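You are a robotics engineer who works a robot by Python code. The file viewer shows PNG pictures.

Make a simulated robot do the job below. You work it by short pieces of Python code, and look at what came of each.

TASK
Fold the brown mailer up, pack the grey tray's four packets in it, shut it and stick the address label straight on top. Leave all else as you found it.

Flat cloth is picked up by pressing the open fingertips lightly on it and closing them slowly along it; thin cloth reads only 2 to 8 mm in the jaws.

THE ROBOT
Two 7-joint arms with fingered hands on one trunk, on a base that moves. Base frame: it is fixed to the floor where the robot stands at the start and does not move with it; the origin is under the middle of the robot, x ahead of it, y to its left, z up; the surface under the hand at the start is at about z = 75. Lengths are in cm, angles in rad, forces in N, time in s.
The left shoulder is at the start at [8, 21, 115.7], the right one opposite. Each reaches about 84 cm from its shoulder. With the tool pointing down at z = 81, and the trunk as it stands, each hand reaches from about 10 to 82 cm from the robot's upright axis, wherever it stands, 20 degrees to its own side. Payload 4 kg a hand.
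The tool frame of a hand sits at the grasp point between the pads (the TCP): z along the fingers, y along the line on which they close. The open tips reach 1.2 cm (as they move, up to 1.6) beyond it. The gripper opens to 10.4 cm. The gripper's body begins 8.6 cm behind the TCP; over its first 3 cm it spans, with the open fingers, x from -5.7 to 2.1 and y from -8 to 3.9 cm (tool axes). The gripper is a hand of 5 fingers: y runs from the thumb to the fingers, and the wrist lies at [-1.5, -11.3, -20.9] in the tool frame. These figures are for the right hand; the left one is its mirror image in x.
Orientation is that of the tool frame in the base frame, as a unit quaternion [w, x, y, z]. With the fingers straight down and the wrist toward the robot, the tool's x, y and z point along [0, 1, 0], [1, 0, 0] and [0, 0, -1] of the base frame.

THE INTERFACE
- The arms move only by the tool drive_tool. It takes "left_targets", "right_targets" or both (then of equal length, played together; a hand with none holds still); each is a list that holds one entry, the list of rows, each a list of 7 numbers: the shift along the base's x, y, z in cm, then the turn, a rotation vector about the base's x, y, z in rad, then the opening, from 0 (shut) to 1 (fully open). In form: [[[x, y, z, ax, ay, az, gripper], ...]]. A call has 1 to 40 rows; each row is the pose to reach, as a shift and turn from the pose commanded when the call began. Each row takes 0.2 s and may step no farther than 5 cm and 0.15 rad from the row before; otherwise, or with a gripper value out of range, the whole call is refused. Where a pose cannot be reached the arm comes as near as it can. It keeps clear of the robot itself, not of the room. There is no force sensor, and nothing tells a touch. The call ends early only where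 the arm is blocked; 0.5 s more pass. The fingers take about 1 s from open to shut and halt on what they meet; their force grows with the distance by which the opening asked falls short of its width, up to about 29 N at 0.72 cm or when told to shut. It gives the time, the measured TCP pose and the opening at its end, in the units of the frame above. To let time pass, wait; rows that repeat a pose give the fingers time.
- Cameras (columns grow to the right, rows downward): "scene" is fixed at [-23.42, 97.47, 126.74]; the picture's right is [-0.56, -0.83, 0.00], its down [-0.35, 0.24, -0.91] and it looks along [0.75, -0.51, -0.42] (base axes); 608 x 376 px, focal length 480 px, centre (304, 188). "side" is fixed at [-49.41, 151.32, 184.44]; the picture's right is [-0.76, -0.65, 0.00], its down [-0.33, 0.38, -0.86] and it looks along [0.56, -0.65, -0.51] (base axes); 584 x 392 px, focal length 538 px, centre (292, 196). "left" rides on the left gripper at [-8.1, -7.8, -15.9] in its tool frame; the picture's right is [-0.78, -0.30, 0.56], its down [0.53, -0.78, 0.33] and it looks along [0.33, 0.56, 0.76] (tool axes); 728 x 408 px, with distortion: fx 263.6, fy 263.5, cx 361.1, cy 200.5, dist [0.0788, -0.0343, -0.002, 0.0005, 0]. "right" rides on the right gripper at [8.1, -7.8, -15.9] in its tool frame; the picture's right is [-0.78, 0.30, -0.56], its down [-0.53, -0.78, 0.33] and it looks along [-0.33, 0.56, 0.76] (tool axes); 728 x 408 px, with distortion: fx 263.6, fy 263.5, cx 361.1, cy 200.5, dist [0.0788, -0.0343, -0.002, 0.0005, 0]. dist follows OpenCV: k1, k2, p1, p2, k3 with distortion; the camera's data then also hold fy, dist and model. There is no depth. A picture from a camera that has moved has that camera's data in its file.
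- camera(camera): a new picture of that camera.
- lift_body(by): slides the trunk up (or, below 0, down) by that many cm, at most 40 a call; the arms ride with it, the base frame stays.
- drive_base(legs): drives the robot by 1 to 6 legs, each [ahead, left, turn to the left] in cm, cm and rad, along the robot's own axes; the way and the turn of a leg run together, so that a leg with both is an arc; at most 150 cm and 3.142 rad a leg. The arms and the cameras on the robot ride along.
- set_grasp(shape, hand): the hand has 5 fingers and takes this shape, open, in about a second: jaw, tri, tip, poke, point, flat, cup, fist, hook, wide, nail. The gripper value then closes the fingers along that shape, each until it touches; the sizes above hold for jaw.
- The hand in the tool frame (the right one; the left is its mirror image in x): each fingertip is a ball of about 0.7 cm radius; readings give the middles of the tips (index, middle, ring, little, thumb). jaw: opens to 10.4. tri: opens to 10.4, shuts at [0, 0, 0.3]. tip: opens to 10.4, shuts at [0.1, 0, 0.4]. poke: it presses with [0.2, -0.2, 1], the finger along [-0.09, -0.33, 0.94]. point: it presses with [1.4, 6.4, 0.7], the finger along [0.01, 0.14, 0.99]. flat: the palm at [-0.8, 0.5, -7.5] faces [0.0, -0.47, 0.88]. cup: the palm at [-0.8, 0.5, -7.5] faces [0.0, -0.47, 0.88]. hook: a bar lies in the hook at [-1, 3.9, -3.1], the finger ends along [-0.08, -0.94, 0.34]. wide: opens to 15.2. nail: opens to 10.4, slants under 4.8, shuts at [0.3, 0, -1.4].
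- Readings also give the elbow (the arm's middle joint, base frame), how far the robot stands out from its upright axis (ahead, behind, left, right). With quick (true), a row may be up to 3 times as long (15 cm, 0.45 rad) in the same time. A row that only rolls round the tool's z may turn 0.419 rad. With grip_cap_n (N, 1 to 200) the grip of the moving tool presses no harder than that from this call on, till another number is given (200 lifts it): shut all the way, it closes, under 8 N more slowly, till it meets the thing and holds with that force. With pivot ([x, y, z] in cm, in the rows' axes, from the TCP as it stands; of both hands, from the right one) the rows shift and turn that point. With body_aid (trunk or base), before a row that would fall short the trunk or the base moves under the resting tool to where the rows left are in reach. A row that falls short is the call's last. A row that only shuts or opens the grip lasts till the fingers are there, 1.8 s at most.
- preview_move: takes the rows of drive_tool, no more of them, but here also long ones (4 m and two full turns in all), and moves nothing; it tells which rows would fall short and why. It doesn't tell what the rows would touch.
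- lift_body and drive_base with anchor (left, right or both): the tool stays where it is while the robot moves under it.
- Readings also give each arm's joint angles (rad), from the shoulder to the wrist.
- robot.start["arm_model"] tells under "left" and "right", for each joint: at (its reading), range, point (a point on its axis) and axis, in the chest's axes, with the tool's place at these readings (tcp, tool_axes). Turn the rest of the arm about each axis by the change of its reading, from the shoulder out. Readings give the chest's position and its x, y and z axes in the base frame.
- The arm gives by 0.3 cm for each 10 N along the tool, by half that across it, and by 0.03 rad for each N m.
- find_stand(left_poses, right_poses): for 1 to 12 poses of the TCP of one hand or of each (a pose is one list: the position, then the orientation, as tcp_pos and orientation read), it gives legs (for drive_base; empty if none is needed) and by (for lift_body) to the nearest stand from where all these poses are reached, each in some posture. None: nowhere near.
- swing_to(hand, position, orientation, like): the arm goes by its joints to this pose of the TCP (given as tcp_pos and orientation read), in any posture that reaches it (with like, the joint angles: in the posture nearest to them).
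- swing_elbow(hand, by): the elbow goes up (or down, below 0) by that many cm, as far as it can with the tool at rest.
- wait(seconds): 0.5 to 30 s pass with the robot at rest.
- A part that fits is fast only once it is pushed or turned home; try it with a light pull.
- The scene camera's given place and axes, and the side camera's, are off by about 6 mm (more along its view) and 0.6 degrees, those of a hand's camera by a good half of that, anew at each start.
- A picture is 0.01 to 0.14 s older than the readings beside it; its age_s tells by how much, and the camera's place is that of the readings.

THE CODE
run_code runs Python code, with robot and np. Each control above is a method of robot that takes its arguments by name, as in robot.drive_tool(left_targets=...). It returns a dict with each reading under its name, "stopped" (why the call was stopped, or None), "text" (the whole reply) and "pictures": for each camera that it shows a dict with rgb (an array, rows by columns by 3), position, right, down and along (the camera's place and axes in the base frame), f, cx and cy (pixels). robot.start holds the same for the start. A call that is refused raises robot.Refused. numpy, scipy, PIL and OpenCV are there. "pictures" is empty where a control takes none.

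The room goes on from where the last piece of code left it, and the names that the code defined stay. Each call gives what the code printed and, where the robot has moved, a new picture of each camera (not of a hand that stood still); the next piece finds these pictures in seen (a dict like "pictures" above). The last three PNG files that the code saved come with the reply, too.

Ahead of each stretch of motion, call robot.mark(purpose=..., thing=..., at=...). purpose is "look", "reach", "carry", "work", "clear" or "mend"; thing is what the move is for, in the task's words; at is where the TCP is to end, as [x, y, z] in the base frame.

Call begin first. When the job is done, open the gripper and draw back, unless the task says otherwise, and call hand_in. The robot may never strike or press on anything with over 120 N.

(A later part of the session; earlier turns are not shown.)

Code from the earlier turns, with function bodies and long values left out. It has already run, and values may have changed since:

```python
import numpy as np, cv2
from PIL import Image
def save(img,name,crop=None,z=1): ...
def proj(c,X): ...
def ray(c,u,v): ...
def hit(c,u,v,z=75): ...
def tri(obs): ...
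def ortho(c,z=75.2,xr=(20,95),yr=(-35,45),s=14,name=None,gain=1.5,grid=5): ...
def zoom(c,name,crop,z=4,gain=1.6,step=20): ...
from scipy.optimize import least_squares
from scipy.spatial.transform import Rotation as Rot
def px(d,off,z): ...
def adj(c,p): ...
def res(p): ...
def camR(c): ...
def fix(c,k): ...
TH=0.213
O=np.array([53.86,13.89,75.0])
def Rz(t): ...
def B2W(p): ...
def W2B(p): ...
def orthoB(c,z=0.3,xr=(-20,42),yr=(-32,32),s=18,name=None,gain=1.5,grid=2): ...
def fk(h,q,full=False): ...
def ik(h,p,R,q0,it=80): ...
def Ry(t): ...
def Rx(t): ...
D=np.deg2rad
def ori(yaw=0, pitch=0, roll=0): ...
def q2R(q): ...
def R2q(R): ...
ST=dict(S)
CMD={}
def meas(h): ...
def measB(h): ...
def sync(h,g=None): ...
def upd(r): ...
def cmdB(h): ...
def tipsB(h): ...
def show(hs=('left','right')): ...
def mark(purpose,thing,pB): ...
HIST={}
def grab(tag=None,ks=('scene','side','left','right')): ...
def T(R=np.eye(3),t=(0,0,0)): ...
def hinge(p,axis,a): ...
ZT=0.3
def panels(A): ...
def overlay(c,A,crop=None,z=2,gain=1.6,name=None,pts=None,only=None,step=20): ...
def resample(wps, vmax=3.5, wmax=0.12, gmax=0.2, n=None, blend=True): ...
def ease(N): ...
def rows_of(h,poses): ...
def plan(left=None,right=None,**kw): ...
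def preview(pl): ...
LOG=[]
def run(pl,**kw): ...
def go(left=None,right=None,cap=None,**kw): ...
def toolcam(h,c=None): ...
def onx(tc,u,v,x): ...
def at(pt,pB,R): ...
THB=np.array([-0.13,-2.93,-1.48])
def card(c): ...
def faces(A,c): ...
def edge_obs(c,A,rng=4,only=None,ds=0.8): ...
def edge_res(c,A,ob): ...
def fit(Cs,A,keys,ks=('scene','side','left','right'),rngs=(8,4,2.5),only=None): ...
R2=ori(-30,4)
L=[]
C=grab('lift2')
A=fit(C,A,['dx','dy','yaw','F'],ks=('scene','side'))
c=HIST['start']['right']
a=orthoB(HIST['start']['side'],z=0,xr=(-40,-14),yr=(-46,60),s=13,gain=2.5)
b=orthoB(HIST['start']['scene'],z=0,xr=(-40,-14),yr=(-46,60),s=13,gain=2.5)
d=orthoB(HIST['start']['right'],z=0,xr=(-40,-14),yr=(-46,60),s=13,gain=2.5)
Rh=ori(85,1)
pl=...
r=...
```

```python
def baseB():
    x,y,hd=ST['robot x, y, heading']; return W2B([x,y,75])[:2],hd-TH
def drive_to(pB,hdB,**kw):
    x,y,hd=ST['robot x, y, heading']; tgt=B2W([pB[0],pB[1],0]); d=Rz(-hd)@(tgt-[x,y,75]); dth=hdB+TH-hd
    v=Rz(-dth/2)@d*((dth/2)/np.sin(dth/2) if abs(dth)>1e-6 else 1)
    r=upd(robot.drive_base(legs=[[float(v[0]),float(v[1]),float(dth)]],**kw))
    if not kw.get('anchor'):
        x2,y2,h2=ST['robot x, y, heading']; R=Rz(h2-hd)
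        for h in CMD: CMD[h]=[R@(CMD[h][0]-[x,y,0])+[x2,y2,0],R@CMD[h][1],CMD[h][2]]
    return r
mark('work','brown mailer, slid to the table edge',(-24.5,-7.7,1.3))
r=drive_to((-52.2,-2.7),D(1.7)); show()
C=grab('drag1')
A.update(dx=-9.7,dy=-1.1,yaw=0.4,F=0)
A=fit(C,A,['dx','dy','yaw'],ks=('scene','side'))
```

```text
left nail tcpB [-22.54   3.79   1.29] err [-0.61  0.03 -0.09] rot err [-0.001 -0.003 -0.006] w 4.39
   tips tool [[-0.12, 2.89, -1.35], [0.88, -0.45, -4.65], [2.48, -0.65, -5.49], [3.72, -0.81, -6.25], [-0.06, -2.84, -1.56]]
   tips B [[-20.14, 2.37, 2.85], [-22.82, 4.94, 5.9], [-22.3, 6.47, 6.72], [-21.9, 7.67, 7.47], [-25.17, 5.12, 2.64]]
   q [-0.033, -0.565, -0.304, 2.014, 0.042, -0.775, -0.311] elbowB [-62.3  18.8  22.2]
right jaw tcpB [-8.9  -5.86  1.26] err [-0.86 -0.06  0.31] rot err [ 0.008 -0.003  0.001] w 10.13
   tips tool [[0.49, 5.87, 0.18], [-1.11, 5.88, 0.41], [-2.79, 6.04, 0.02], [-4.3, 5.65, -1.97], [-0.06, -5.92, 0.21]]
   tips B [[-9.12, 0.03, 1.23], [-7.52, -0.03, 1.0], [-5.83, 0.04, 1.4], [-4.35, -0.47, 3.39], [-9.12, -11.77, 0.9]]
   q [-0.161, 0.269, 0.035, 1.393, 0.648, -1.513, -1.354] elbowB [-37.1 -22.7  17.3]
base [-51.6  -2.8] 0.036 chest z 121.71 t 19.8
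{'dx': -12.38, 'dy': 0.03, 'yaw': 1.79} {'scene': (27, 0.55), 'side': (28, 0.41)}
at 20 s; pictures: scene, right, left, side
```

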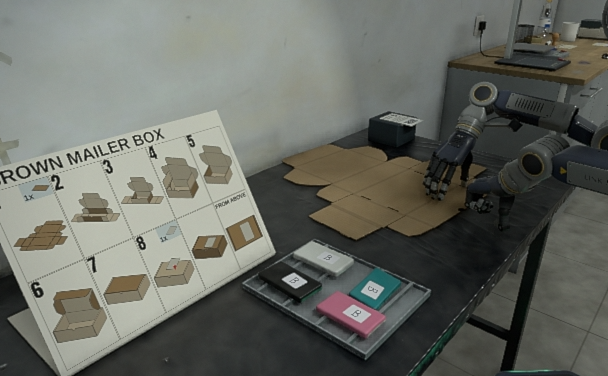

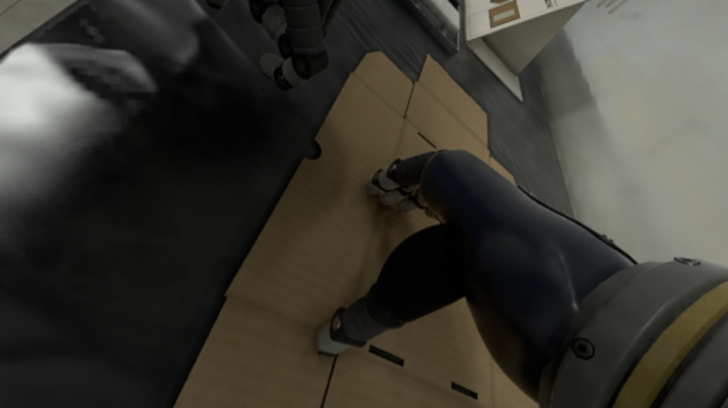

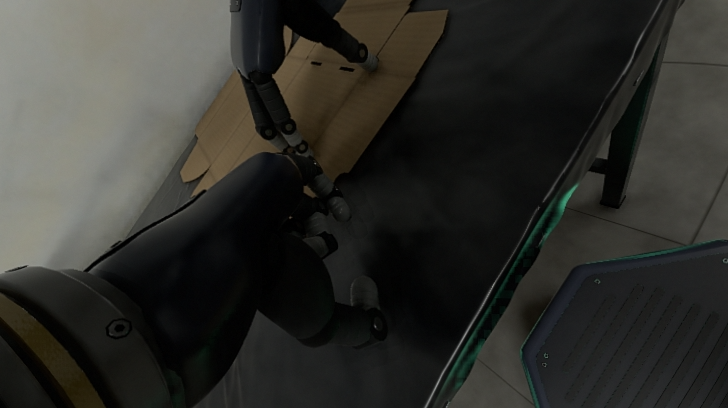

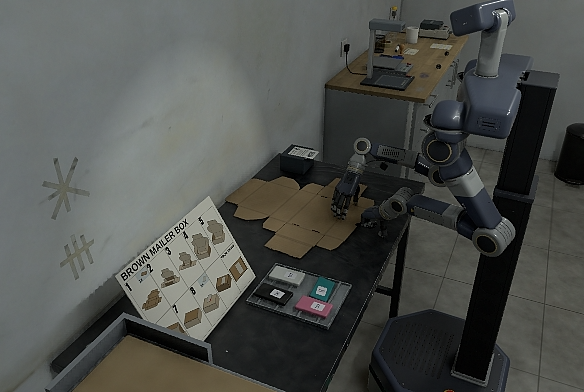

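```python
def drive_to(pB,hdB,**kw):
    cp=np.array(ST['chest position']); ca=np.array(ST['chest axes']); hd=np.arctan2(ca[0][1],ca[0][0])
    x,y=cp[0]-0.4*np.cos(hd),cp[1]-0.4*np.sin(hd)
    old={h:meas(h) for h in CMD}
    tgt=B2W([pB[0],pB[1],0]); d=Rz(-hd)@(tgt-[x,y,75]); dth=hdB+TH-hd
    v=Rz(-dth/2)@d*((dth/2)/np.sin(dth/2) if abs(dth)>1e-6 else 1)
    r=upd(robot.drive_base(legs=[[float(v[0]),float(v[1]),float(dth)]],**kw))
    for h in CMD:
        p,R=meas(h); dp=p-old[h][0]; dp[2]=0; dR=Rz(Rot.from_matrix(R@old[h][1].T).as_rotvec()[2])
        CMD[h]=[CMD[h][0]+dp,dR@CMD[h][1],CMD[h][2]]
    return r
sync('left'); z=CMD['right'][0][2]; Rc=CMD['right'][1]; sync('right'); CMD['right'][0][2]=z; CMD['right'][1]=Rc
A=fit(C,{'dx':0.38,'dy':0.08,'yaw':-1.5},['dx','dy','yaw'],ks=('scene','side'))
print(W2B(ST['chest position']),ST['chest axes'])
def BX(p,A_=None):
    a=A if A_ is None else A_; return Rz(D(a.get('yaw',0)))@np.array(p,float)+[a.get('dx',0),a.get('dy',0),0]
IXL=np.array([-0.05,5.74,0.14]); MIDR=np.array([-1.11,5.9,0.38])
RL=ori(0,-5); RR=ori(0,-5)
hl=BX((8.9,24,0)); hr=BX((8.9,-24.6,0))
pl=plan(left=[(at(IXL,hl+[-14,-9,5],RL),ori(-15,0),0.75),(at(IXL,hl+[0,0,3.2],RL),RL,1.0),(at(IXL,hl+[0,0,0.68],RL),RL,1.0)],
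        right=[(cmdB('right')[0]+[0.5,-0.5,2.5],ori(80,0),1.0),(at(MIDR,hr+[0,0,3.5],RR),RR,1.0),(at(MIDR,hr+[0,0,0.68],RR),RR,1.0)])
print(len(pl['left'])); print([np.round(p[0],1).tolist() for p in pl['right']][:4],[np.round(p[0],1).tolist() for p in pl['right']][-4:],[np.round(p[0],1).tolist() for p in pl['left']][-4:]); r=preview(pl)
```

```text
{'dx': 0.26, 'dy': 0.04, 'yaw': -1.66} {'scene': (197, 0.29), 'side': (219, 0.16)}
[-51.73841078  -2.92905281  46.71      ] [[0.97, 0.2432, -0.0006], [-0.2432, 0.97, 0.0], [0.0006, 0.0002, 1.0]]
15
[[-8.7, -6.1, 2.1], [-8.0, -7.1, 3.2], [-7.1, -8.4, 3.6], [-6.2, -9.8, 3.6]] [[1.1, -21.3, 4.3], [1.9, -22.7, 4.1], [2.6, -23.7, 3.2], [2.6, -23.7, 1.6]] [[0.8, 21.7, 4.3], [2.6, 22.8, 3.6], [4.1, 23.8, 2.6], [4.1, 23.8, 1.3]]
every row is in reach
left fingertips at the last pose, as now bent (base frame): [[55.8, 38.5, 77.5], [52.6, 38.8, 81.1], [52.1, 40.4, 81.9], [51.8, 41.5, 82.6], [50.1, 37.3, 78.1]]
right fingertips at the last pose, as now bent (base frame): [[67.1, -6.8, 76.3], [67.5, -8.5, 76.1], [68.0, -10.1, 76.5], [68.1, -11.6, 78.4], [55.8, -9.9, 77.2]]
at 20 s; pictures: scene, side
```

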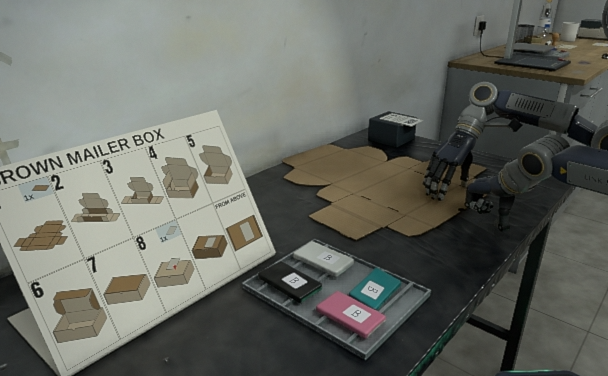

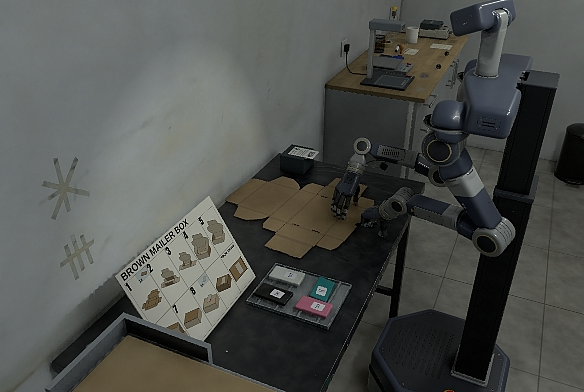

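```python
mark('reach','side panels of the brown mailer',pl['right'][-1][0])
for h in pl:
    a,b=pl[h][-2],pl[h][-1]; pl[h]=pl[h][:-1]+[(a[0]*0.35+b[0]*0.65,b[1],b[2]),b]
r=run(pl); show()
A2=dict(dx=-10.2,dy=-1.3,yaw=2.0)
tl=BX((7.25+0.5,24,0),A2)+[0,0,0.68]; tr=BX((7.25+0.5,-24.6,0),A2)+[0,0,0.68]
mark('work','brown mailer, drawn to the table edge',at(MIDR,tr,RR))
if not r.get('stopped'):
    r=go(left=[(at(IXL,tl,RL),RL,1.0)],right=[(at(MIDR,tr,RR),RR,1.0)],vmax=1.8); show()
C=grab('drag2')
A=fit(C,A2,['dx','dy','yaw'],ks=('scene','side'))
```

```text
left nail tcpB [ 4.22 23.77  1.33] err [ 0.07 -0.06  0.01] rot err [-0.003 -0.004 -0.002] w 9.12
   tips tool [[0.0, 5.8, 0.24], [0.88, -0.45, -4.65], [2.48, -0.65, -5.49], [3.72, -0.81, -6.25], [-0.04, -5.87, 0.17]]
   tips B [[9.98, 23.75, 0.61], [4.16, 24.66, 6.0], [4.03, 26.26, 6.85], [3.93, 27.5, 7.62], [-1.64, 23.74, 1.65]]
   q [0.155, 0.401, -0.014, 1.269, 0.11, -1.115, -0.195] elbowB [-35.1  20.3  18. ]
right jaw tcpB [  2.68 -23.69   1.99] err [0.08 0.01 0.42] rot err [-0.001 -0.006  0.004] w 10.06
   tips tool [[0.49, 5.87, 0.18], [-1.11, 5.88, 0.41], [-2.79, 6.04, 0.02], [-4.3, 5.65, -1.97], [-0.06, -5.92, 0.21]]
   tips B [[8.52, -23.18, 1.33], [8.51, -24.78, 1.11], [8.71, -26.46, 1.48], [8.49, -27.97, 3.5], [-3.24, -23.78, 2.26]]
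   q [-0.093, 0.293, 0.216, 1.429, -0.007, -1.152, -0.101] elbowB [-36.4 -22.5  17.3]
base [-51.6  -2.8] 0.036 chest z 121.72 t 24.0
left nail tcpB [-8.97 22.85  1.57] err [ 0.03 -0.15  0.25] rot err [-0.003 -0.004 -0.002] w 9.74
   tips tool [[-0.01, 5.69, 0.22], [0.88, -0.45, -4.65], [2.48, -0.65, -5.49], [3.72, -0.81, -6.25], [-0.04, -5.87, 0.17]]
   tips B [[-3.32, 22.83, 0.88], [-9.03, 23.75, 6.24], [-9.16, 25.35, 7.09], [-9.26, 26.59, 7.86], [-14.84, 22.82, 1.89]]
   q [0.188, -0.026, 0.012, 1.752, 0.136, -1.176, -0.251] elbowB [-47.1  17.7  17. ]
right jaw tcpB [ -7.21 -24.46   1.87] err [0.23 0.05 0.3 ] rot err [ 0.    -0.008  0.004] w 10.06
   tips tool [[0.49, 5.87, 0.18], [-1.11, 5.88, 0.41], [-2.79, 6.04, 0.02], [-4.3, 5.65, -1.97], [-0.06, -5.92, 0.21]]
   tips B [[-1.38, -23.94, 1.22], [-1.38, -25.54, 0.99], [-1.18, -27.22, 1.37], [-1.41, -28.74, 3.38], [-13.13, -24.54, 2.13]]
   q [-0.098, -0.035, 0.215, 1.77, 0.058, -1.169, -0.093] elbowB [-46.4 -23.6  16.8]
base [-51.6  -2.8] 0.036 chest z 121.75 t 26.3
{'dx': -9.36, 'dy': -1.79, 'yaw': 1.8} {'scene': (34, 0.83), 'side': (40, 0.57)}
at 26 s; pictures: scene, right, left, side
```

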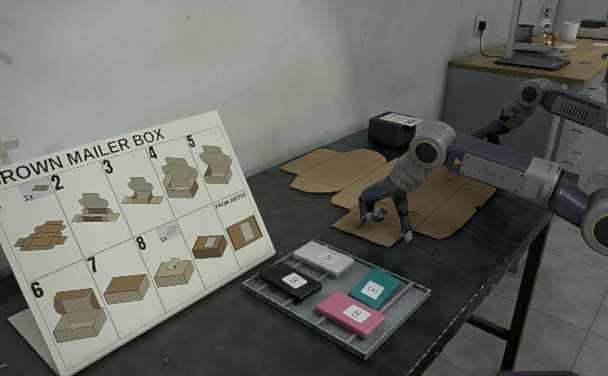

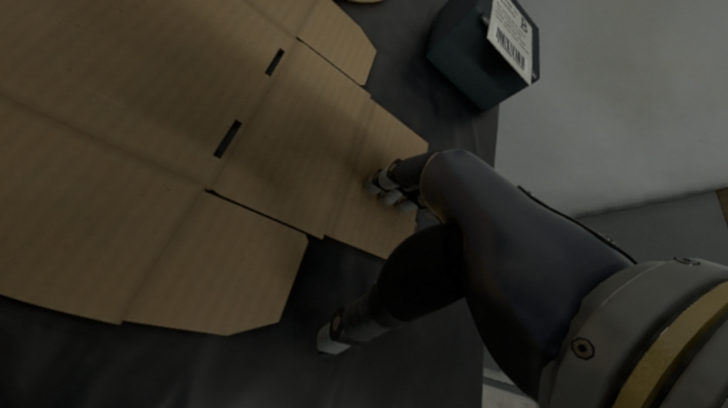

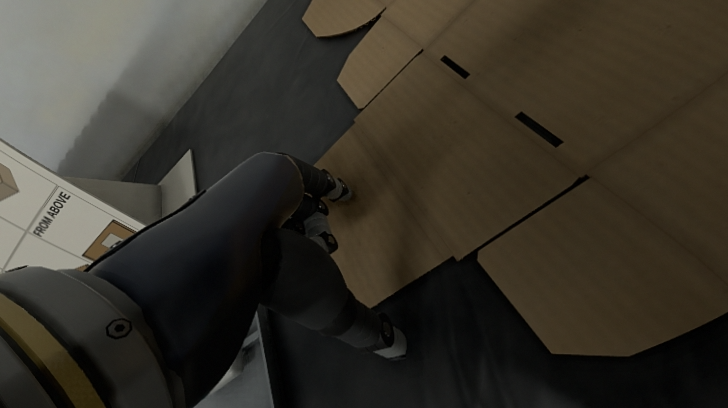

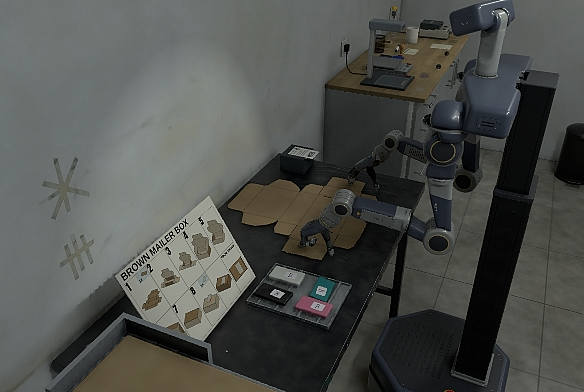

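```python
def fitpts(obs,A,keys,Cs=None):
    # obs: (camera,u,v,panel,(x,y) in the flat blank)
    Cs=Cs or C; A=dict(A)
    def f(x):
        B=dict(A);B.update(zip(keys,x)); Pn=panels(B)
        return np.r_[np.concatenate([proj(Cs[k],B2W((Pn[n][1]@[q[0],q[1],q[2] if len(q)>2 else ZT,1])[:3]))-[u,v] for k,u,v,n,q in obs]),0.01*(x-x0)]
    x0=np.array([A.get(k,0.) for k in keys],float)
    s=least_squares(f,x0); A.update(zip(keys,np.round(s.x,2))); print({k:float(A[k]) for k in keys},np.round(s.fun[:2*len(obs)],1).tolist()); return A
A=fitpts([('left',455,67,'floor',(4.1,11.45)),('left',540,129,'floor',(-4,11.45)),('right',275,63,'floor',(4.1,-11.45)),('right',227,139,'floor',(-4,-11.45))],A,['dx','dy','yaw'])
A=fit(C,A,['dx','dy','yaw'])
for t in LOG[-2:]: print(t[:700]); print()
_=overlay(C['scene'],A,(260,100,540,270),4,name='a.png')
```

```text
{'dx': -2.07, 'dy': -1.45, 'yaw': 6.44} [1.2, 0.9, -1.4, 0.8, 0.6, 0.1, 1.0, 0.4]
{'dx': -2.05, 'dy': -1.39, 'yaw': 6.59} {'scene': (188, 0.38), 'side': (212, 0.23), 'left': (66, 1.25), 'right': (53, 0.52)}
clock: 24.0
left_tcp_pos: [52.96, 38.01, 76.33]
left_orientation: [-0.025, 0.628, 0.777, -0.033]
left_gripper_width: 9.12
left_shape: nail
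left_fingertips: [[0.0, 5.8, 0.24], [0.88, -0.45, -4.65], [2.48, -0.65, -5.49], [3.72, -0.81, -6.25], [-0.04, -5.87, 0.17]]
left_joint angles: [0.155, 0.401, -0.014, 1.269, 0.11, -1.115, -0.195]
left_elbow: [15.25, 26.32, 92.98]
right_tcp_pos: [61.49, -8.7, 76.99]
right_orientation: [-0.025, 0.626, 0.779, -0.032]
right_gripper_width: 10.06
right_shape: jaw
right_fingertips: [[0.49, 5.87, 0.18], [-1.11, 5.88, 0.41], [-2.79, 6.04, 0.02], [-4.3, 5.65, -1.97], [-0.06, -5.92, 0.21]]
right_joint angles: [-0.093, 0.293, 0.216, 1.429, -0.007, -1.152, -0.101]
righ

clock: 26.3
left_tcp_pos: [40.26, 34.33, 76.57]
left_orientation: [-0.025, 0.628, 0.777, -0.033]
left_gripper_width: 9.74
left_shape: nail
left_fingertips: [[-0.01, 5.69, 0.22], [0.88, -0.45, -4.65], [2.48, -0.65, -5.49], [3.72, -0.81, -6.25], [-0.04, -5.87, 0.17]]
left_joint angles: [0.188, -0.026, 0.012, 1.752, 0.136, -1.176, -0.251]
left_elbow: [4.07, 21.18, 91.99]
right_tcp_pos: [51.98, -11.54, 76.87]
right_orientation: [-0.025, 0.626, 0.779, -0.031]
right_gripper_width: 10.06
right_shape: jaw
right_fingertips: [[0.49, 5.87, 0.18], [-1.11, 5.88, 0.41], [-2.79, 6.04, 0.02], [-4.3, 5.65, -1.97], [-0.06, -5.92, 0.21]]
right_joint angles: [-0.098, -0.035, 0.215, 1.77, 0.058, -1.169, -0.093]
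at 26 s; pictures: a.png
```

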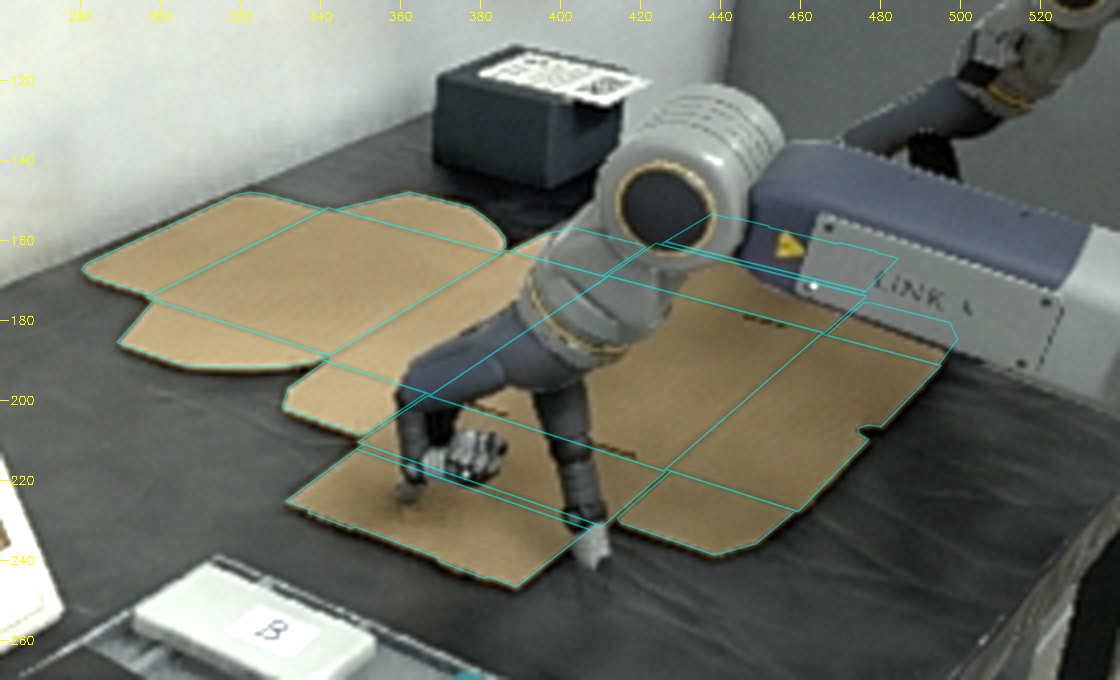

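```python
CMD['right'][0][2]+=0.36
def drive_to(pB,hdB,**kw):
    cp=np.array(ST['chest position']); ca=np.array(ST['chest axes']); hd=np.arctan2(ca[0][1],ca[0][0])
    x,y=cp[0]-0.4*np.cos(hd),cp[1]-0.4*np.sin(hd)
    tgt=B2W([pB[0],pB[1],0]); d=Rz(-hd)@(tgt-[x,y,75]); dth=hdB+TH-hd
    v=Rz(-dth/2)@d*((dth/2)/np.sin(dth/2) if abs(dth)>1e-6 else 1)
    r=upd(robot.drive_base(legs=[[float(v[0]),float(v[1]),float(dth)]],**kw))
    for h in CMD: sync(h)
    return r
def toBox(p,a=None):
    a=A if a is None else a; return Rz(-D(a.get('yaw',0)))@(np.array(p,float)-[a.get('dx',0),a.get('dy',0),0])
A2=dict(dx=-10.0,dy=-2.0,yaw=3.6)
fl=toBox(tipsB('left')[0]); fr=toBox(tipsB('right')[1]); fl[2]=0.6; fr[2]=0.6
mark('work','brown mailer, drawn to the table edge',at(MIDR,BX(fr,A2),RR))
p1=plan(left=[(at(IXL,BX(fl),RL),RL,1.0)],right=[(at(MIDR,BX(fr),RR),RR,1.0)])
n=6; pl={'left':p1['left'],'right':p1['right']}
for s in ease(n):
    a={k:A[k]*(1-s)+A2[k]*s for k in A2}
    pl['left'].append((at(IXL,BX(fl,a),RL),RL,1.0)); pl['right'].append((at(MIDR,BX(fr,a),RR),RR,1.0))
r=run(pl); show()
C=grab('drag3')
Aa=fit(C,A,['dx','dy','yaw'],ks=('scene','side')); Ab=fit(C,A2,['dx','dy','yaw'],ks=('scene','side'))
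```

```text
left nail tcpB [-15.74  22.35   1.48] err [-0.03  0.05  0.24] rot err [ 0.002 -0.004  0.001] w 9.81
   tips tool [[-0.03, 5.76, 0.2], [0.88, -0.45, -4.65], [2.48, -0.65, -5.49], [3.72, -0.81, -6.25], [-0.04, -5.87, 0.17]]
   tips B [[-10.02, 22.33, 0.8], [-15.8, 23.22, 6.15], [-15.93, 24.82, 7.01], [-16.03, 26.06, 7.78], [-21.6, 22.31, 1.8]]
   q [0.201, -0.265, 0.035, 1.937, 0.162, -1.127, -0.293] elbowB [-53.9  15.9  18.2]
right jaw tcpB [-16.02 -24.91   1.72] err [0.42 0.14 0.23] rot err [-0.    -0.026  0.004] w 10.04
   tips tool [[0.49, 5.87, 0.18], [-1.11, 5.88, 0.41], [-2.79, 6.04, 0.02], [-4.3, 5.65, -1.97], [-0.06, -5.92, 0.21]]
   tips B [[-10.17, -24.39, 1.18], [-10.17, -25.99, 0.95], [-9.98, -27.67, 1.33], [-10.24, -29.18, 3.34], [-21.94, -24.99, 1.87]]
   q [-0.084, -0.375, 0.194, 2.002, 0.11, -1.049, -0.072] elbowB [-55.9 -24.9  19.6]
base [-51.6  -2.8] 0.036 chest z 121.79 t 28.4
{'dx': -3.9, 'dy': -0.95, 'yaw': 6.11} {'scene': (54, 0.78), 'side': (57, 0.69)}
{'dx': -9.75, 'dy': -1.58, 'yaw': 4.18} {'scene': (201, 0.22), 'side': (209, 0.18)}
at 28 s; pictures: scene, right, left, side
```

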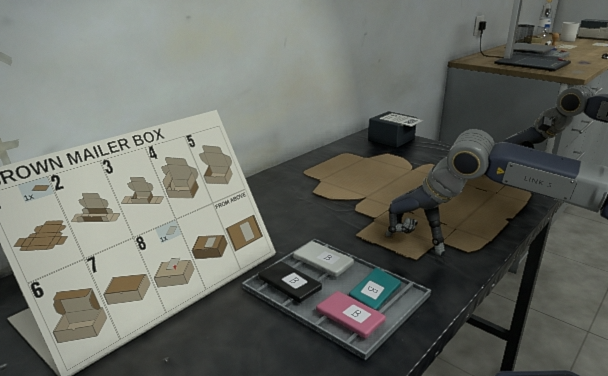

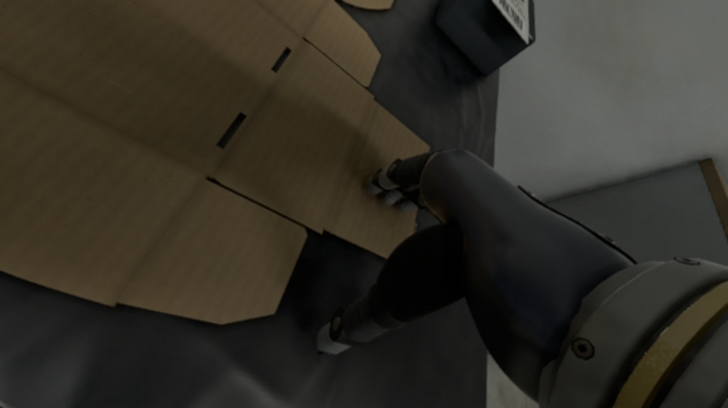

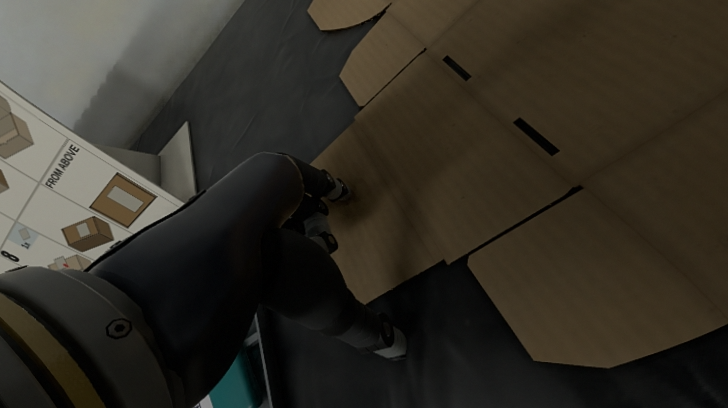

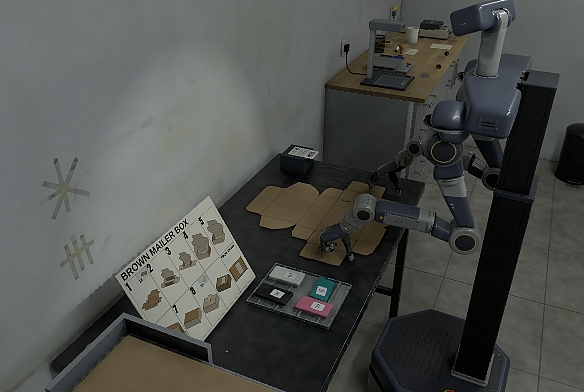

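```python
A=Ab
A2=dict(dx=-26.0,dy=-2.5,yaw=3.6)
mark('work','brown mailer, drawn to the table edge',(-32.4,-25.5,1.5))
r=drive_to((-68.3,-5.2),D(3.6),anchor='both'); print(r['text'][:200]); show()
C=grab(None,('scene','side')); A=fit(C,A,['dx','dy','yaw'],ks=('scene','side'))
```

```text
clock: 32.2
left_tcp_pos: [33.67, 32.35, 76.4]
left_orientation: [-0.026, 0.626, 0.779, -0.033]
left_gripper_width: 9.89
left_shape: nail
left_fingertips: [[0.02, 5.97, 0.13], [0.88, -0.45, -4.65], [2
left nail tcpB [-15.83  22.31   1.4 ] err [0. 0. 0.] rot err [0. 0. 0.] w 9.89
   tips tool [[0.02, 5.97, 0.13], [0.88, -0.45, -4.65], [2.48, -0.65, -5.49], [3.72, -0.81, -6.25], [-0.04, -5.87, 0.17]]
   tips B [[-9.89, 22.35, 0.77], [-15.89, 23.19, 6.07], [-16.03, 24.79, 6.92], [-16.13, 26.03, 7.69], [-21.69, 22.25, 1.72]]
   q [0.148, 0.304, -0.009, 1.395, 0.119, -1.147, -0.216] elbowB [-54.4  17.9  17.3]
right jaw tcpB [-16.16 -24.87   1.75] err [0. 0. 0.] rot err [0. 0. 0.] w 10.05
   tips tool [[0.49, 5.87, 0.18], [-1.09, 5.96, 0.35], [-2.79, 6.04, 0.02], [-4.3, 5.65, -1.97], [0.03, -5.99, 0.2]]
   tips B [[-10.31, -24.38, 1.22], [-10.23, -25.96, 1.05], [-10.13, -27.66, 1.37], [-10.41, -29.16, 3.39], [-22.15, -24.83, 1.91]]
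   q [-0.082, 0.173, 0.199, 1.553, -0.002, -1.138, -0.061] elbowB [-55.4 -24.6  16.9]
base [-68.5  -4.8] 0.059 chest z 121.81 t 32.2
{'dx': -9.76, 'dy': -1.59, 'yaw': 4.2} {'scene': (195, 0.2), 'side': (208, 0.17)}
at 32 s; pictures: scene, side
```

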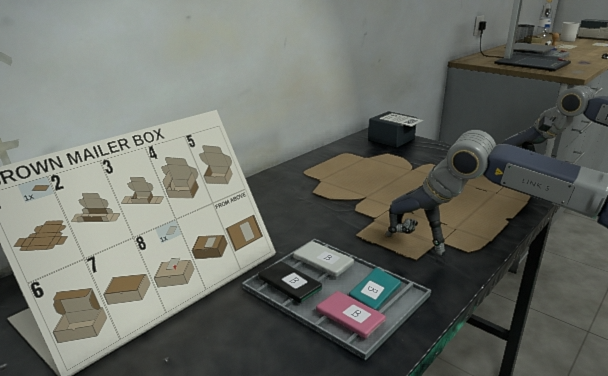

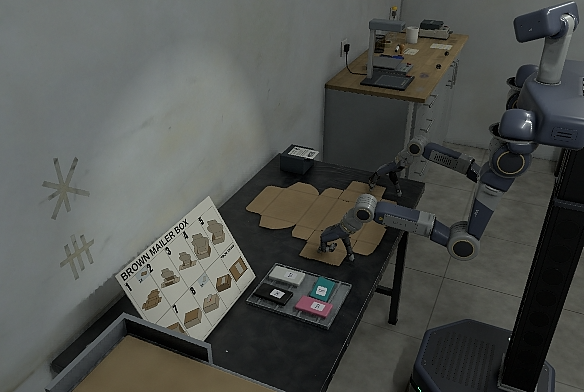

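```python
pL,RLc,_=cmdB('left'); pR,RRc,_=cmdB('right')
fl=toBox(pL+RLc@IXL); fr=toBox(pR+RRc@MIDR); fl[2]-=0.2; fr[2]-=0.25
A2=dict(dx=-26.2,dy=-2.5,yaw=3.5)
pl={'left':[(at(IXL,BX(fl),RLc),RLc,1.0)],'right':[(at(MIDR,BX(fr),RRc),RRc,1.0)]}
for s in ease(10):
    a={k:A[k]*(1-s)+A2[k]*s for k in A2}
    pl['left'].append((at(IXL,BX(fl,a),RLc),RLc,1.0)); pl['right'].append((at(MIDR,BX(fr,a),RRc),RRc,1.0))
r=run(pl); show()
C=grab('drag4')
A=fit(C,A2,['dx','dy','yaw','F'],ks=('scene','side'))
overlay(C['scene'],A,(320,120,608,300),4,name='a.png')
_=overlay(C['left'],A,(340,0,728,408),3,name='b.png',gain=2.2)
```

```text
left nail tcpB [-32.01  21.48   1.46] err [-0.03  0.08  0.26] rot err [ 0.002 -0.009  0.003] w 9.89
   tips tool [[-0.08, 6.17, 0.09], [0.88, -0.45, -4.65], [2.48, -0.65, -5.49], [3.72, -0.81, -6.25], [-0.04, -5.87, 0.17]]
   tips B [[-25.87, 21.44, 0.91], [-32.12, 22.36, 6.13], [-32.26, 23.95, 6.99], [-32.37, 25.19, 7.76], [-37.88, 21.4, 1.73]]
   q [0.199, -0.236, 0.047, 1.911, 0.188, -1.131, -0.333] elbowB [-69.9  14.   17.9]
right jaw tcpB [-32.82 -25.83   1.79] err [ 0.08 -0.06  0.29] rot err [ 0.001 -0.007  0.003] w 10.08
   tips tool [[0.49, 5.87, 0.18], [-1.08, 5.83, 0.4], [-2.79, 6.04, 0.02], [-4.3, 5.65, -1.97], [0.03, -5.99, 0.2]]
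   tips B [[-26.97, -25.32, 1.3], [-27.02, -26.89, 1.08], [-26.78, -28.6, 1.46], [-27.06, -30.11, 3.47], [-38.81, -25.81, 1.91]]
   q [-0.077, -0.431, 0.164, 2.03, 0.073, -1.011, -0.009] elbowB [-72.8 -27.1  20.4]
base [-68.5  -4.8] 0.059 chest z 121.81 t 34.8
{'dx': -24.12, 'dy': -2.36, 'yaw': 6.49, 'F': -0.59} {'scene': (226, 0.2), 'side': (203, 0.17)}
at 35 s; pictures: scene, right, left, side, a.png, b.png
```

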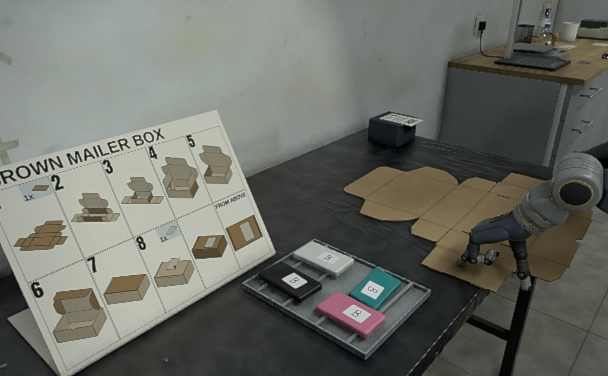

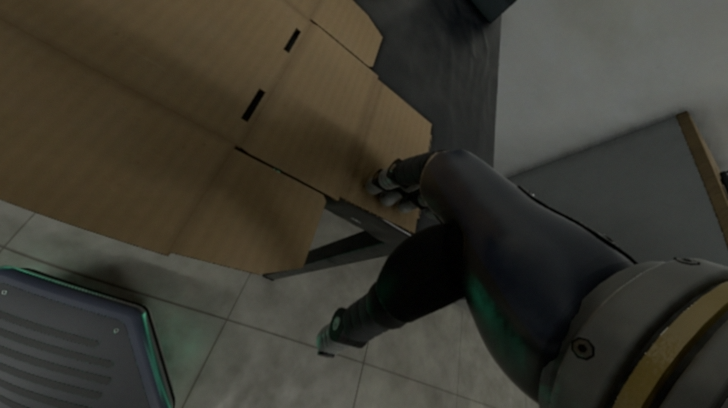

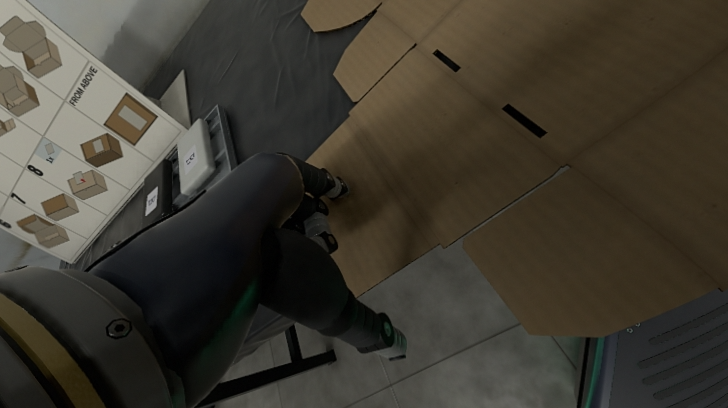

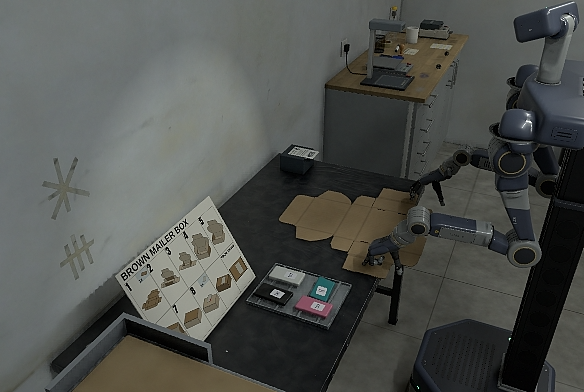

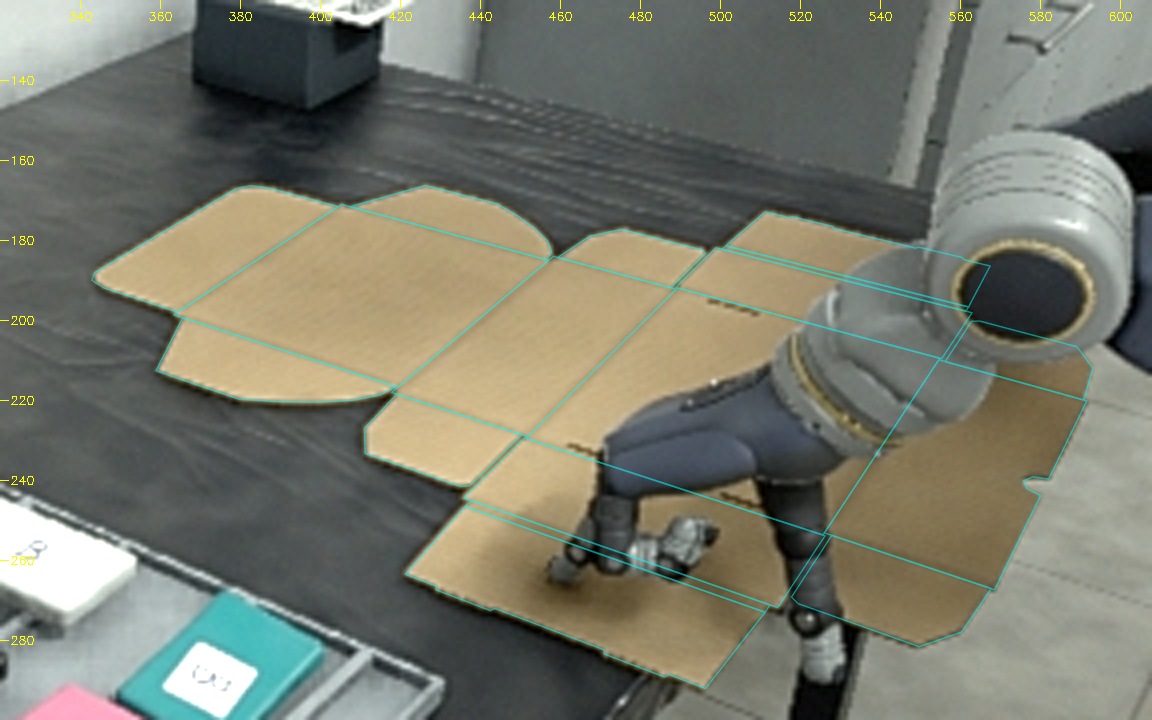

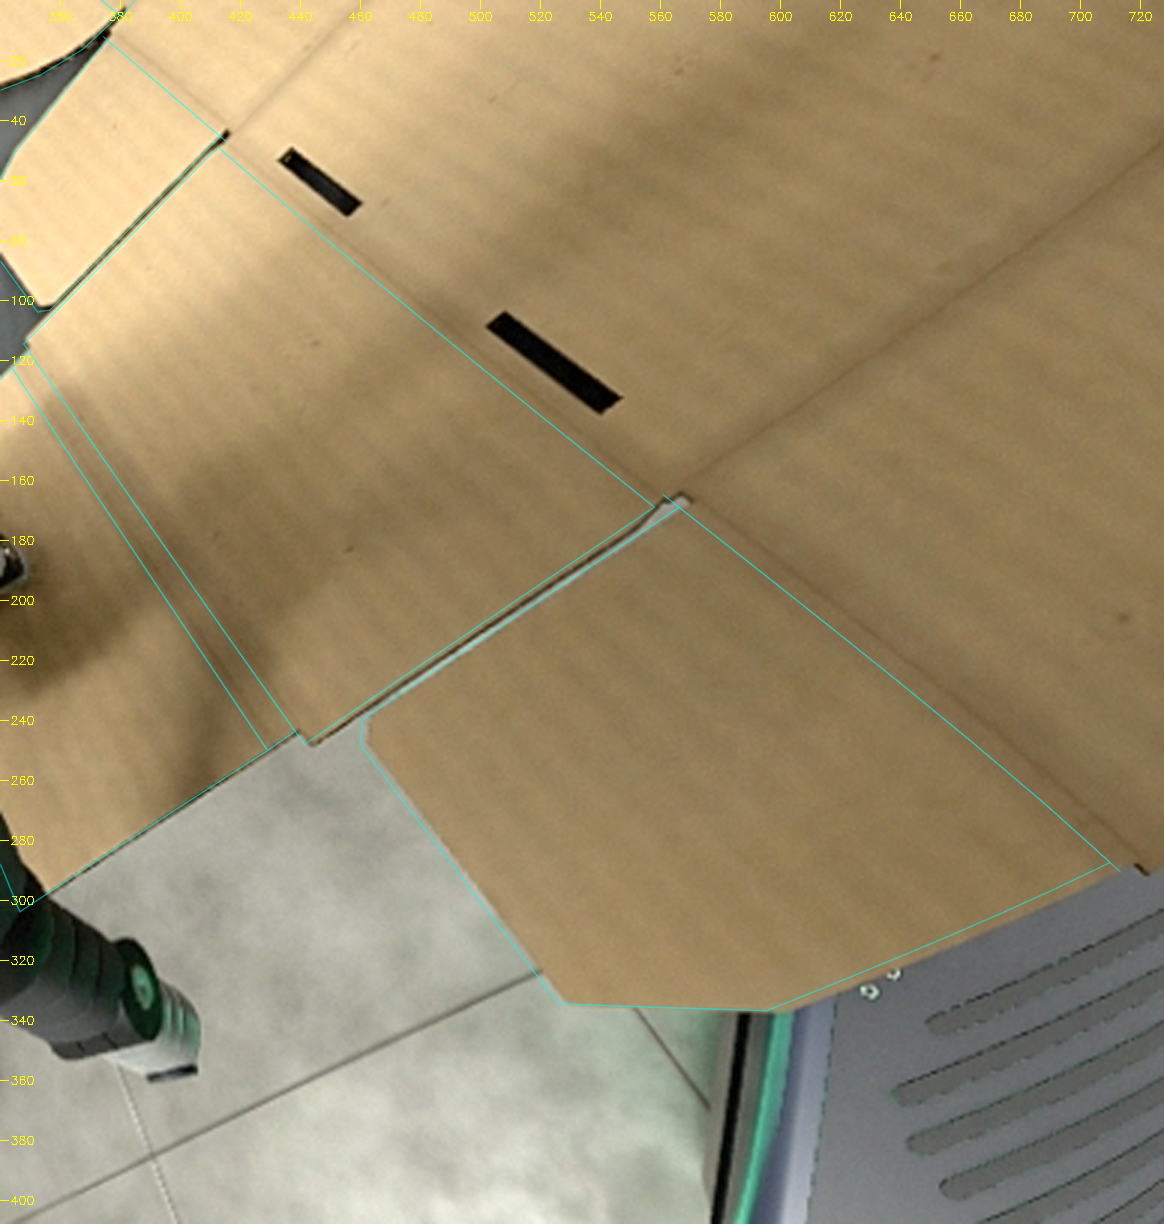

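```python
RR=ori(4,1.5)
A2=dict(dx=-26.5,dy=-2.5,yaw=3.6)
pL,RLc,_=cmdB('left'); fl=toBox(pL+RLc@IXL)
fr=np.array([5.6,-24.3,0.7])
mark('mend','right side panel of the brown mailer',at(MIDR,BX(fr,A2),RR))
p0=cmdB('right')[0]; p1=at(MIDR,BX(fr),RR)
pl=plan(right=[(p0+[0.5,0,1.6],cmdB('right')[1],1.0),(p1+[-0.3,0,1.5],RR,1.0),(p1+[0,0,0.5],RR,1.0)],vmax=3)
pl['right'].append((p1,RR,1.0))
pl['left']=[cmdB('left')]*len(pl['right'])
for s in ease(4):
    a={k:A[k]*(1-s)+A2[k]*s for k in A2}
    pl['left'].append((at(IXL,BX(fl,a),RLc),RLc,1.0)); pl['right'].append((at(MIDR,BX(fr,a),RR),RR,1.0))
r=run(pl); show()
C=grab('drag5')
A=fit(C,A2,['dx','dy','yaw','F'],ks=('scene','side'))
for k in('left','right'): fit(C,A,['dx','dy','yaw','dz'],ks=(k,))
a=orthoB(C['scene'],z=0,xr=(-44,-20),yr=(-44,40),s=16,gain=2.2)
b=orthoB(C['right'],z=0,xr=(-44,-20),yr=(-44,40),s=16,gain=2.2)
d=orthoB(C['left'],z=0,xr=(-44,-20),yr=(-44,40),s=16,gain=2.2)
Image.fromarray(np.vstack([a,b,d])).save('a.png')
```

```text
left nail tcpB [-33.13  21.31   1.3 ] err [ 0.03 -0.04  0.1 ] rot err [ 0.002 -0.012 -0.   ] w 9.89
   tips tool [[-0.08, 5.9, 0.14], [0.88, -0.45, -4.65], [2.48, -0.65, -5.49], [3.72, -0.81, -6.25], [-0.04, -5.87, 0.17]]
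   tips B [[-27.26, 21.25, 0.73], [-33.25, 22.18, 5.97], [-33.4, 23.78, 6.82], [-33.5, 25.02, 7.6], [-39.0, 21.24, 1.56]]
   q [0.202, -0.283, 0.052, 1.941, 0.201, -1.112, -0.347] elbowB [-71.1  13.3  18.5]
right jaw tcpB [-25.14 -25.72   1.32] err [ 0.21 -0.01  0.39] rot err [ 0.001 -0.001 -0.002] w 10.09
   tips tool [[0.49, 5.87, 0.18], [-1.11, 6.03, 0.38], [-2.79, 6.04, 0.02], [-4.3, 5.65, -1.97], [0.1, -5.92, 0.22]]
   tips B [[-19.32, -24.83, 1.3], [-19.04, -26.41, 1.1], [-18.93, -28.09, 1.46], [-19.27, -29.63, 3.44], [-31.05, -26.02, 0.94]]
   q [-0.082, -0.202, 0.213, 1.841, 0.141, -0.977, -0.157] elbowB [-66.9 -26.5  17.7]
base [-68.5  -4.8] 0.059 chest z 121.81 t 37.5
{'dx': -26.3, 'dy': -2.68, 'yaw': 4.04, 'F': -0.23} {'scene': (206, 0.2), 'side': (196, 0.2)}
{'dx': -26.28, 'dy': -2.87, 'yaw': 3.76, 'dz': -0.02} {'left': (60, 0.28)}
{'dx': -26.29, 'dy': -2.81, 'yaw': 4.31, 'dz': 0.01} {'right': (61, 0.23)}
at 37 s; pictures: scene, right, left, side, a.png
```

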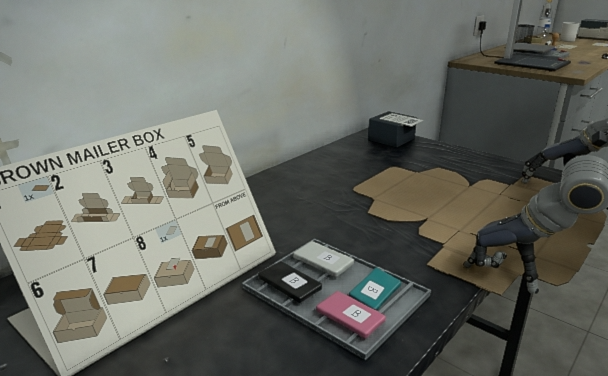

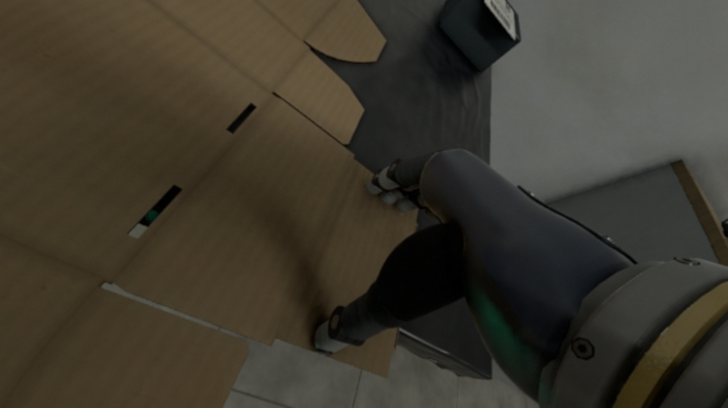

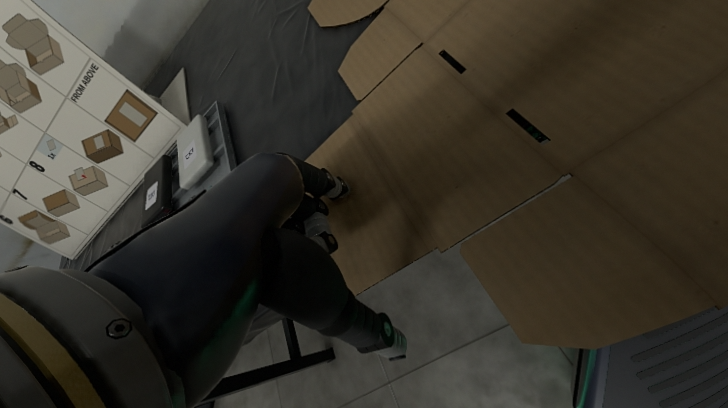

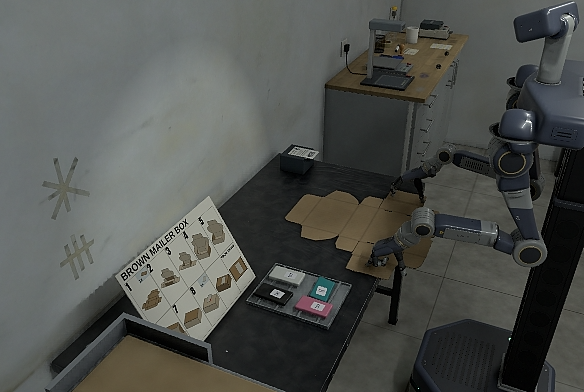

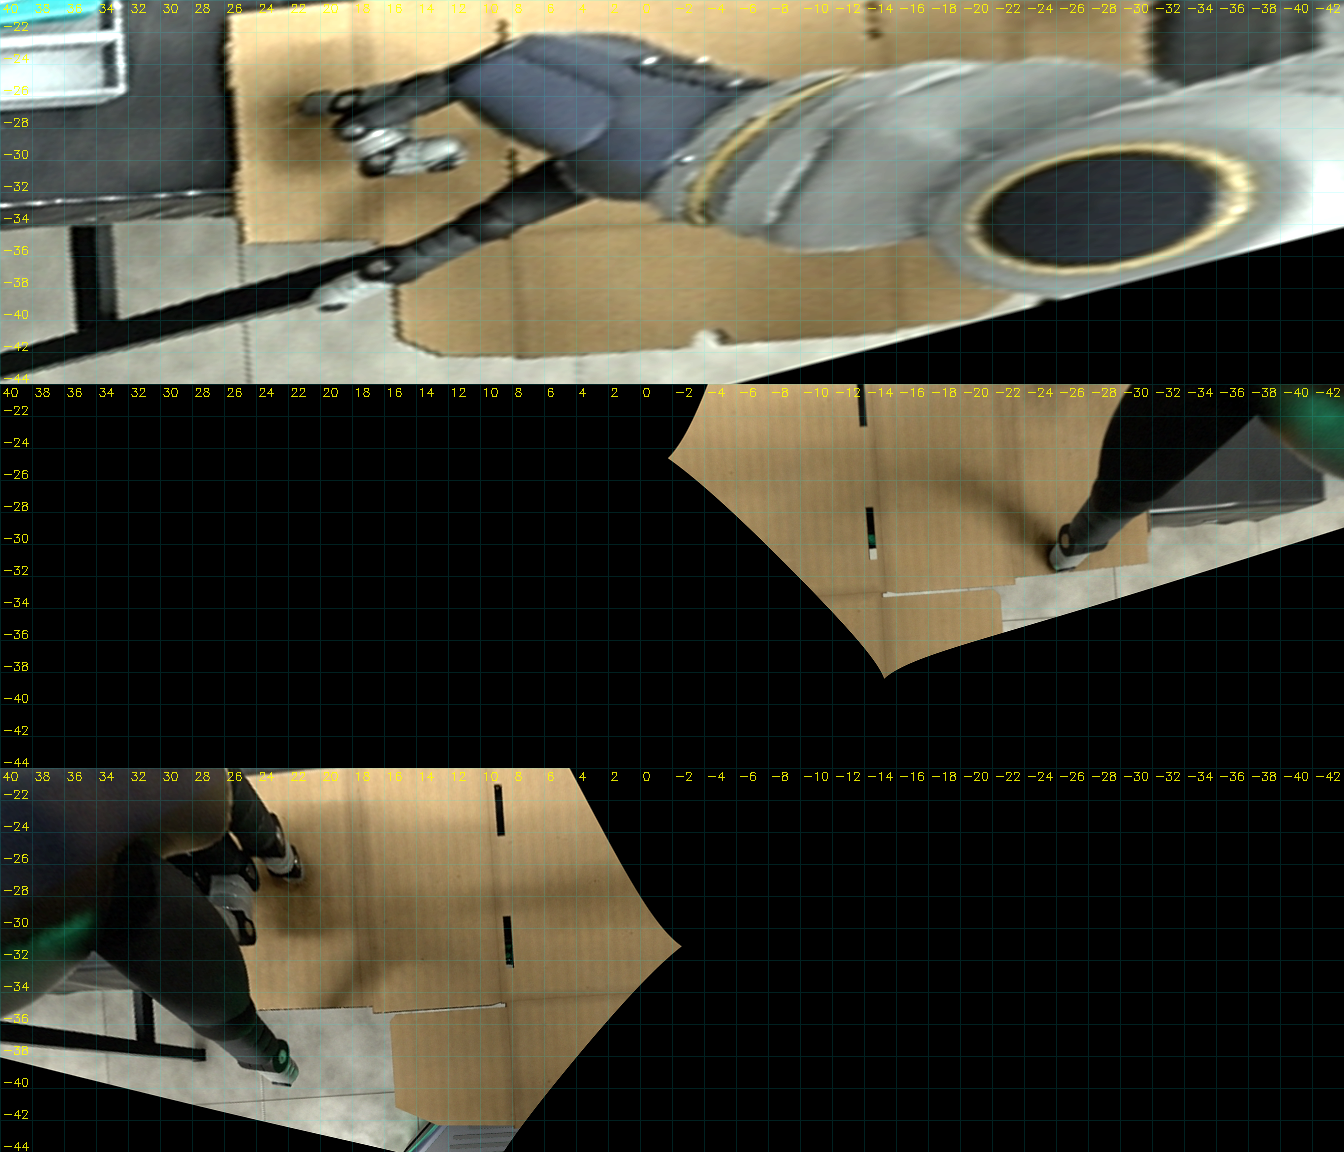

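```python
def rebase(a):
    global O,TH,A,TE
    O=B2W([a['dx'],a['dy'],0]); TH=TH+D(a['yaw']); A=dict(A); A.update(dx=0,dy=0,yaw=0)
O0,TH0=O.copy(),TH
rebase(dict(dx=-26.3,dy=-2.75,yaw=4.0)); A['F']=0
print('base',W2B(ST['chest position']),'hands',cmdB('left')[0],cmdB('right')[0])
IXR=np.array([0.6,5.85,0.25])
RS=ori(0,-50,80)
pRs=at(IXR,(22.5,-23,7.5),RS)
mark('reach','floor of the brown mailer',(-2.7,4,2.5))
pl=plan(left=[(cmdB('left')[0]+[0.5,-1.5,2.0],ori(-3,-3),1.0),((-2.7,4,2.8),ori(0,0),0.635)],
        right=[(cmdB('right')[0]+[2,0,4],ori(0,-3,6),1.0),((12,-24,12),ori(0,-28,48),1.0),(pRs,RS,1.0)])
print(len(pl['left']),pRs); r=preview(pl)
```

```text
base [-41.80644461   0.68097217  46.81      ] hands [-5.16300214 24.5116606   1.2       ] [ -0.65978024 -22.96516058   0.92542579]
15 [ 18.32030413 -23.35039084  11.62945138]
every row is in reach
left fingertips at the last pose, as now bent (base frame): [[30.8, 10.3, 77.8], [24.3, 9.5, 82.5], [23.6, 11.0, 83.3], [23.2, 12.1, 84.1], [19.3, 7.1, 77.6]]
right fingertips at the last pose, as now bent (base frame): [[56.8, -10.2, 82.6], [55.6, -10.6, 81.3], [54.7, -11.6, 80.3], [54.2, -14.0, 79.8], [49.2, -12.5, 91.2]]
at 37 s; pictures: scene, side
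```

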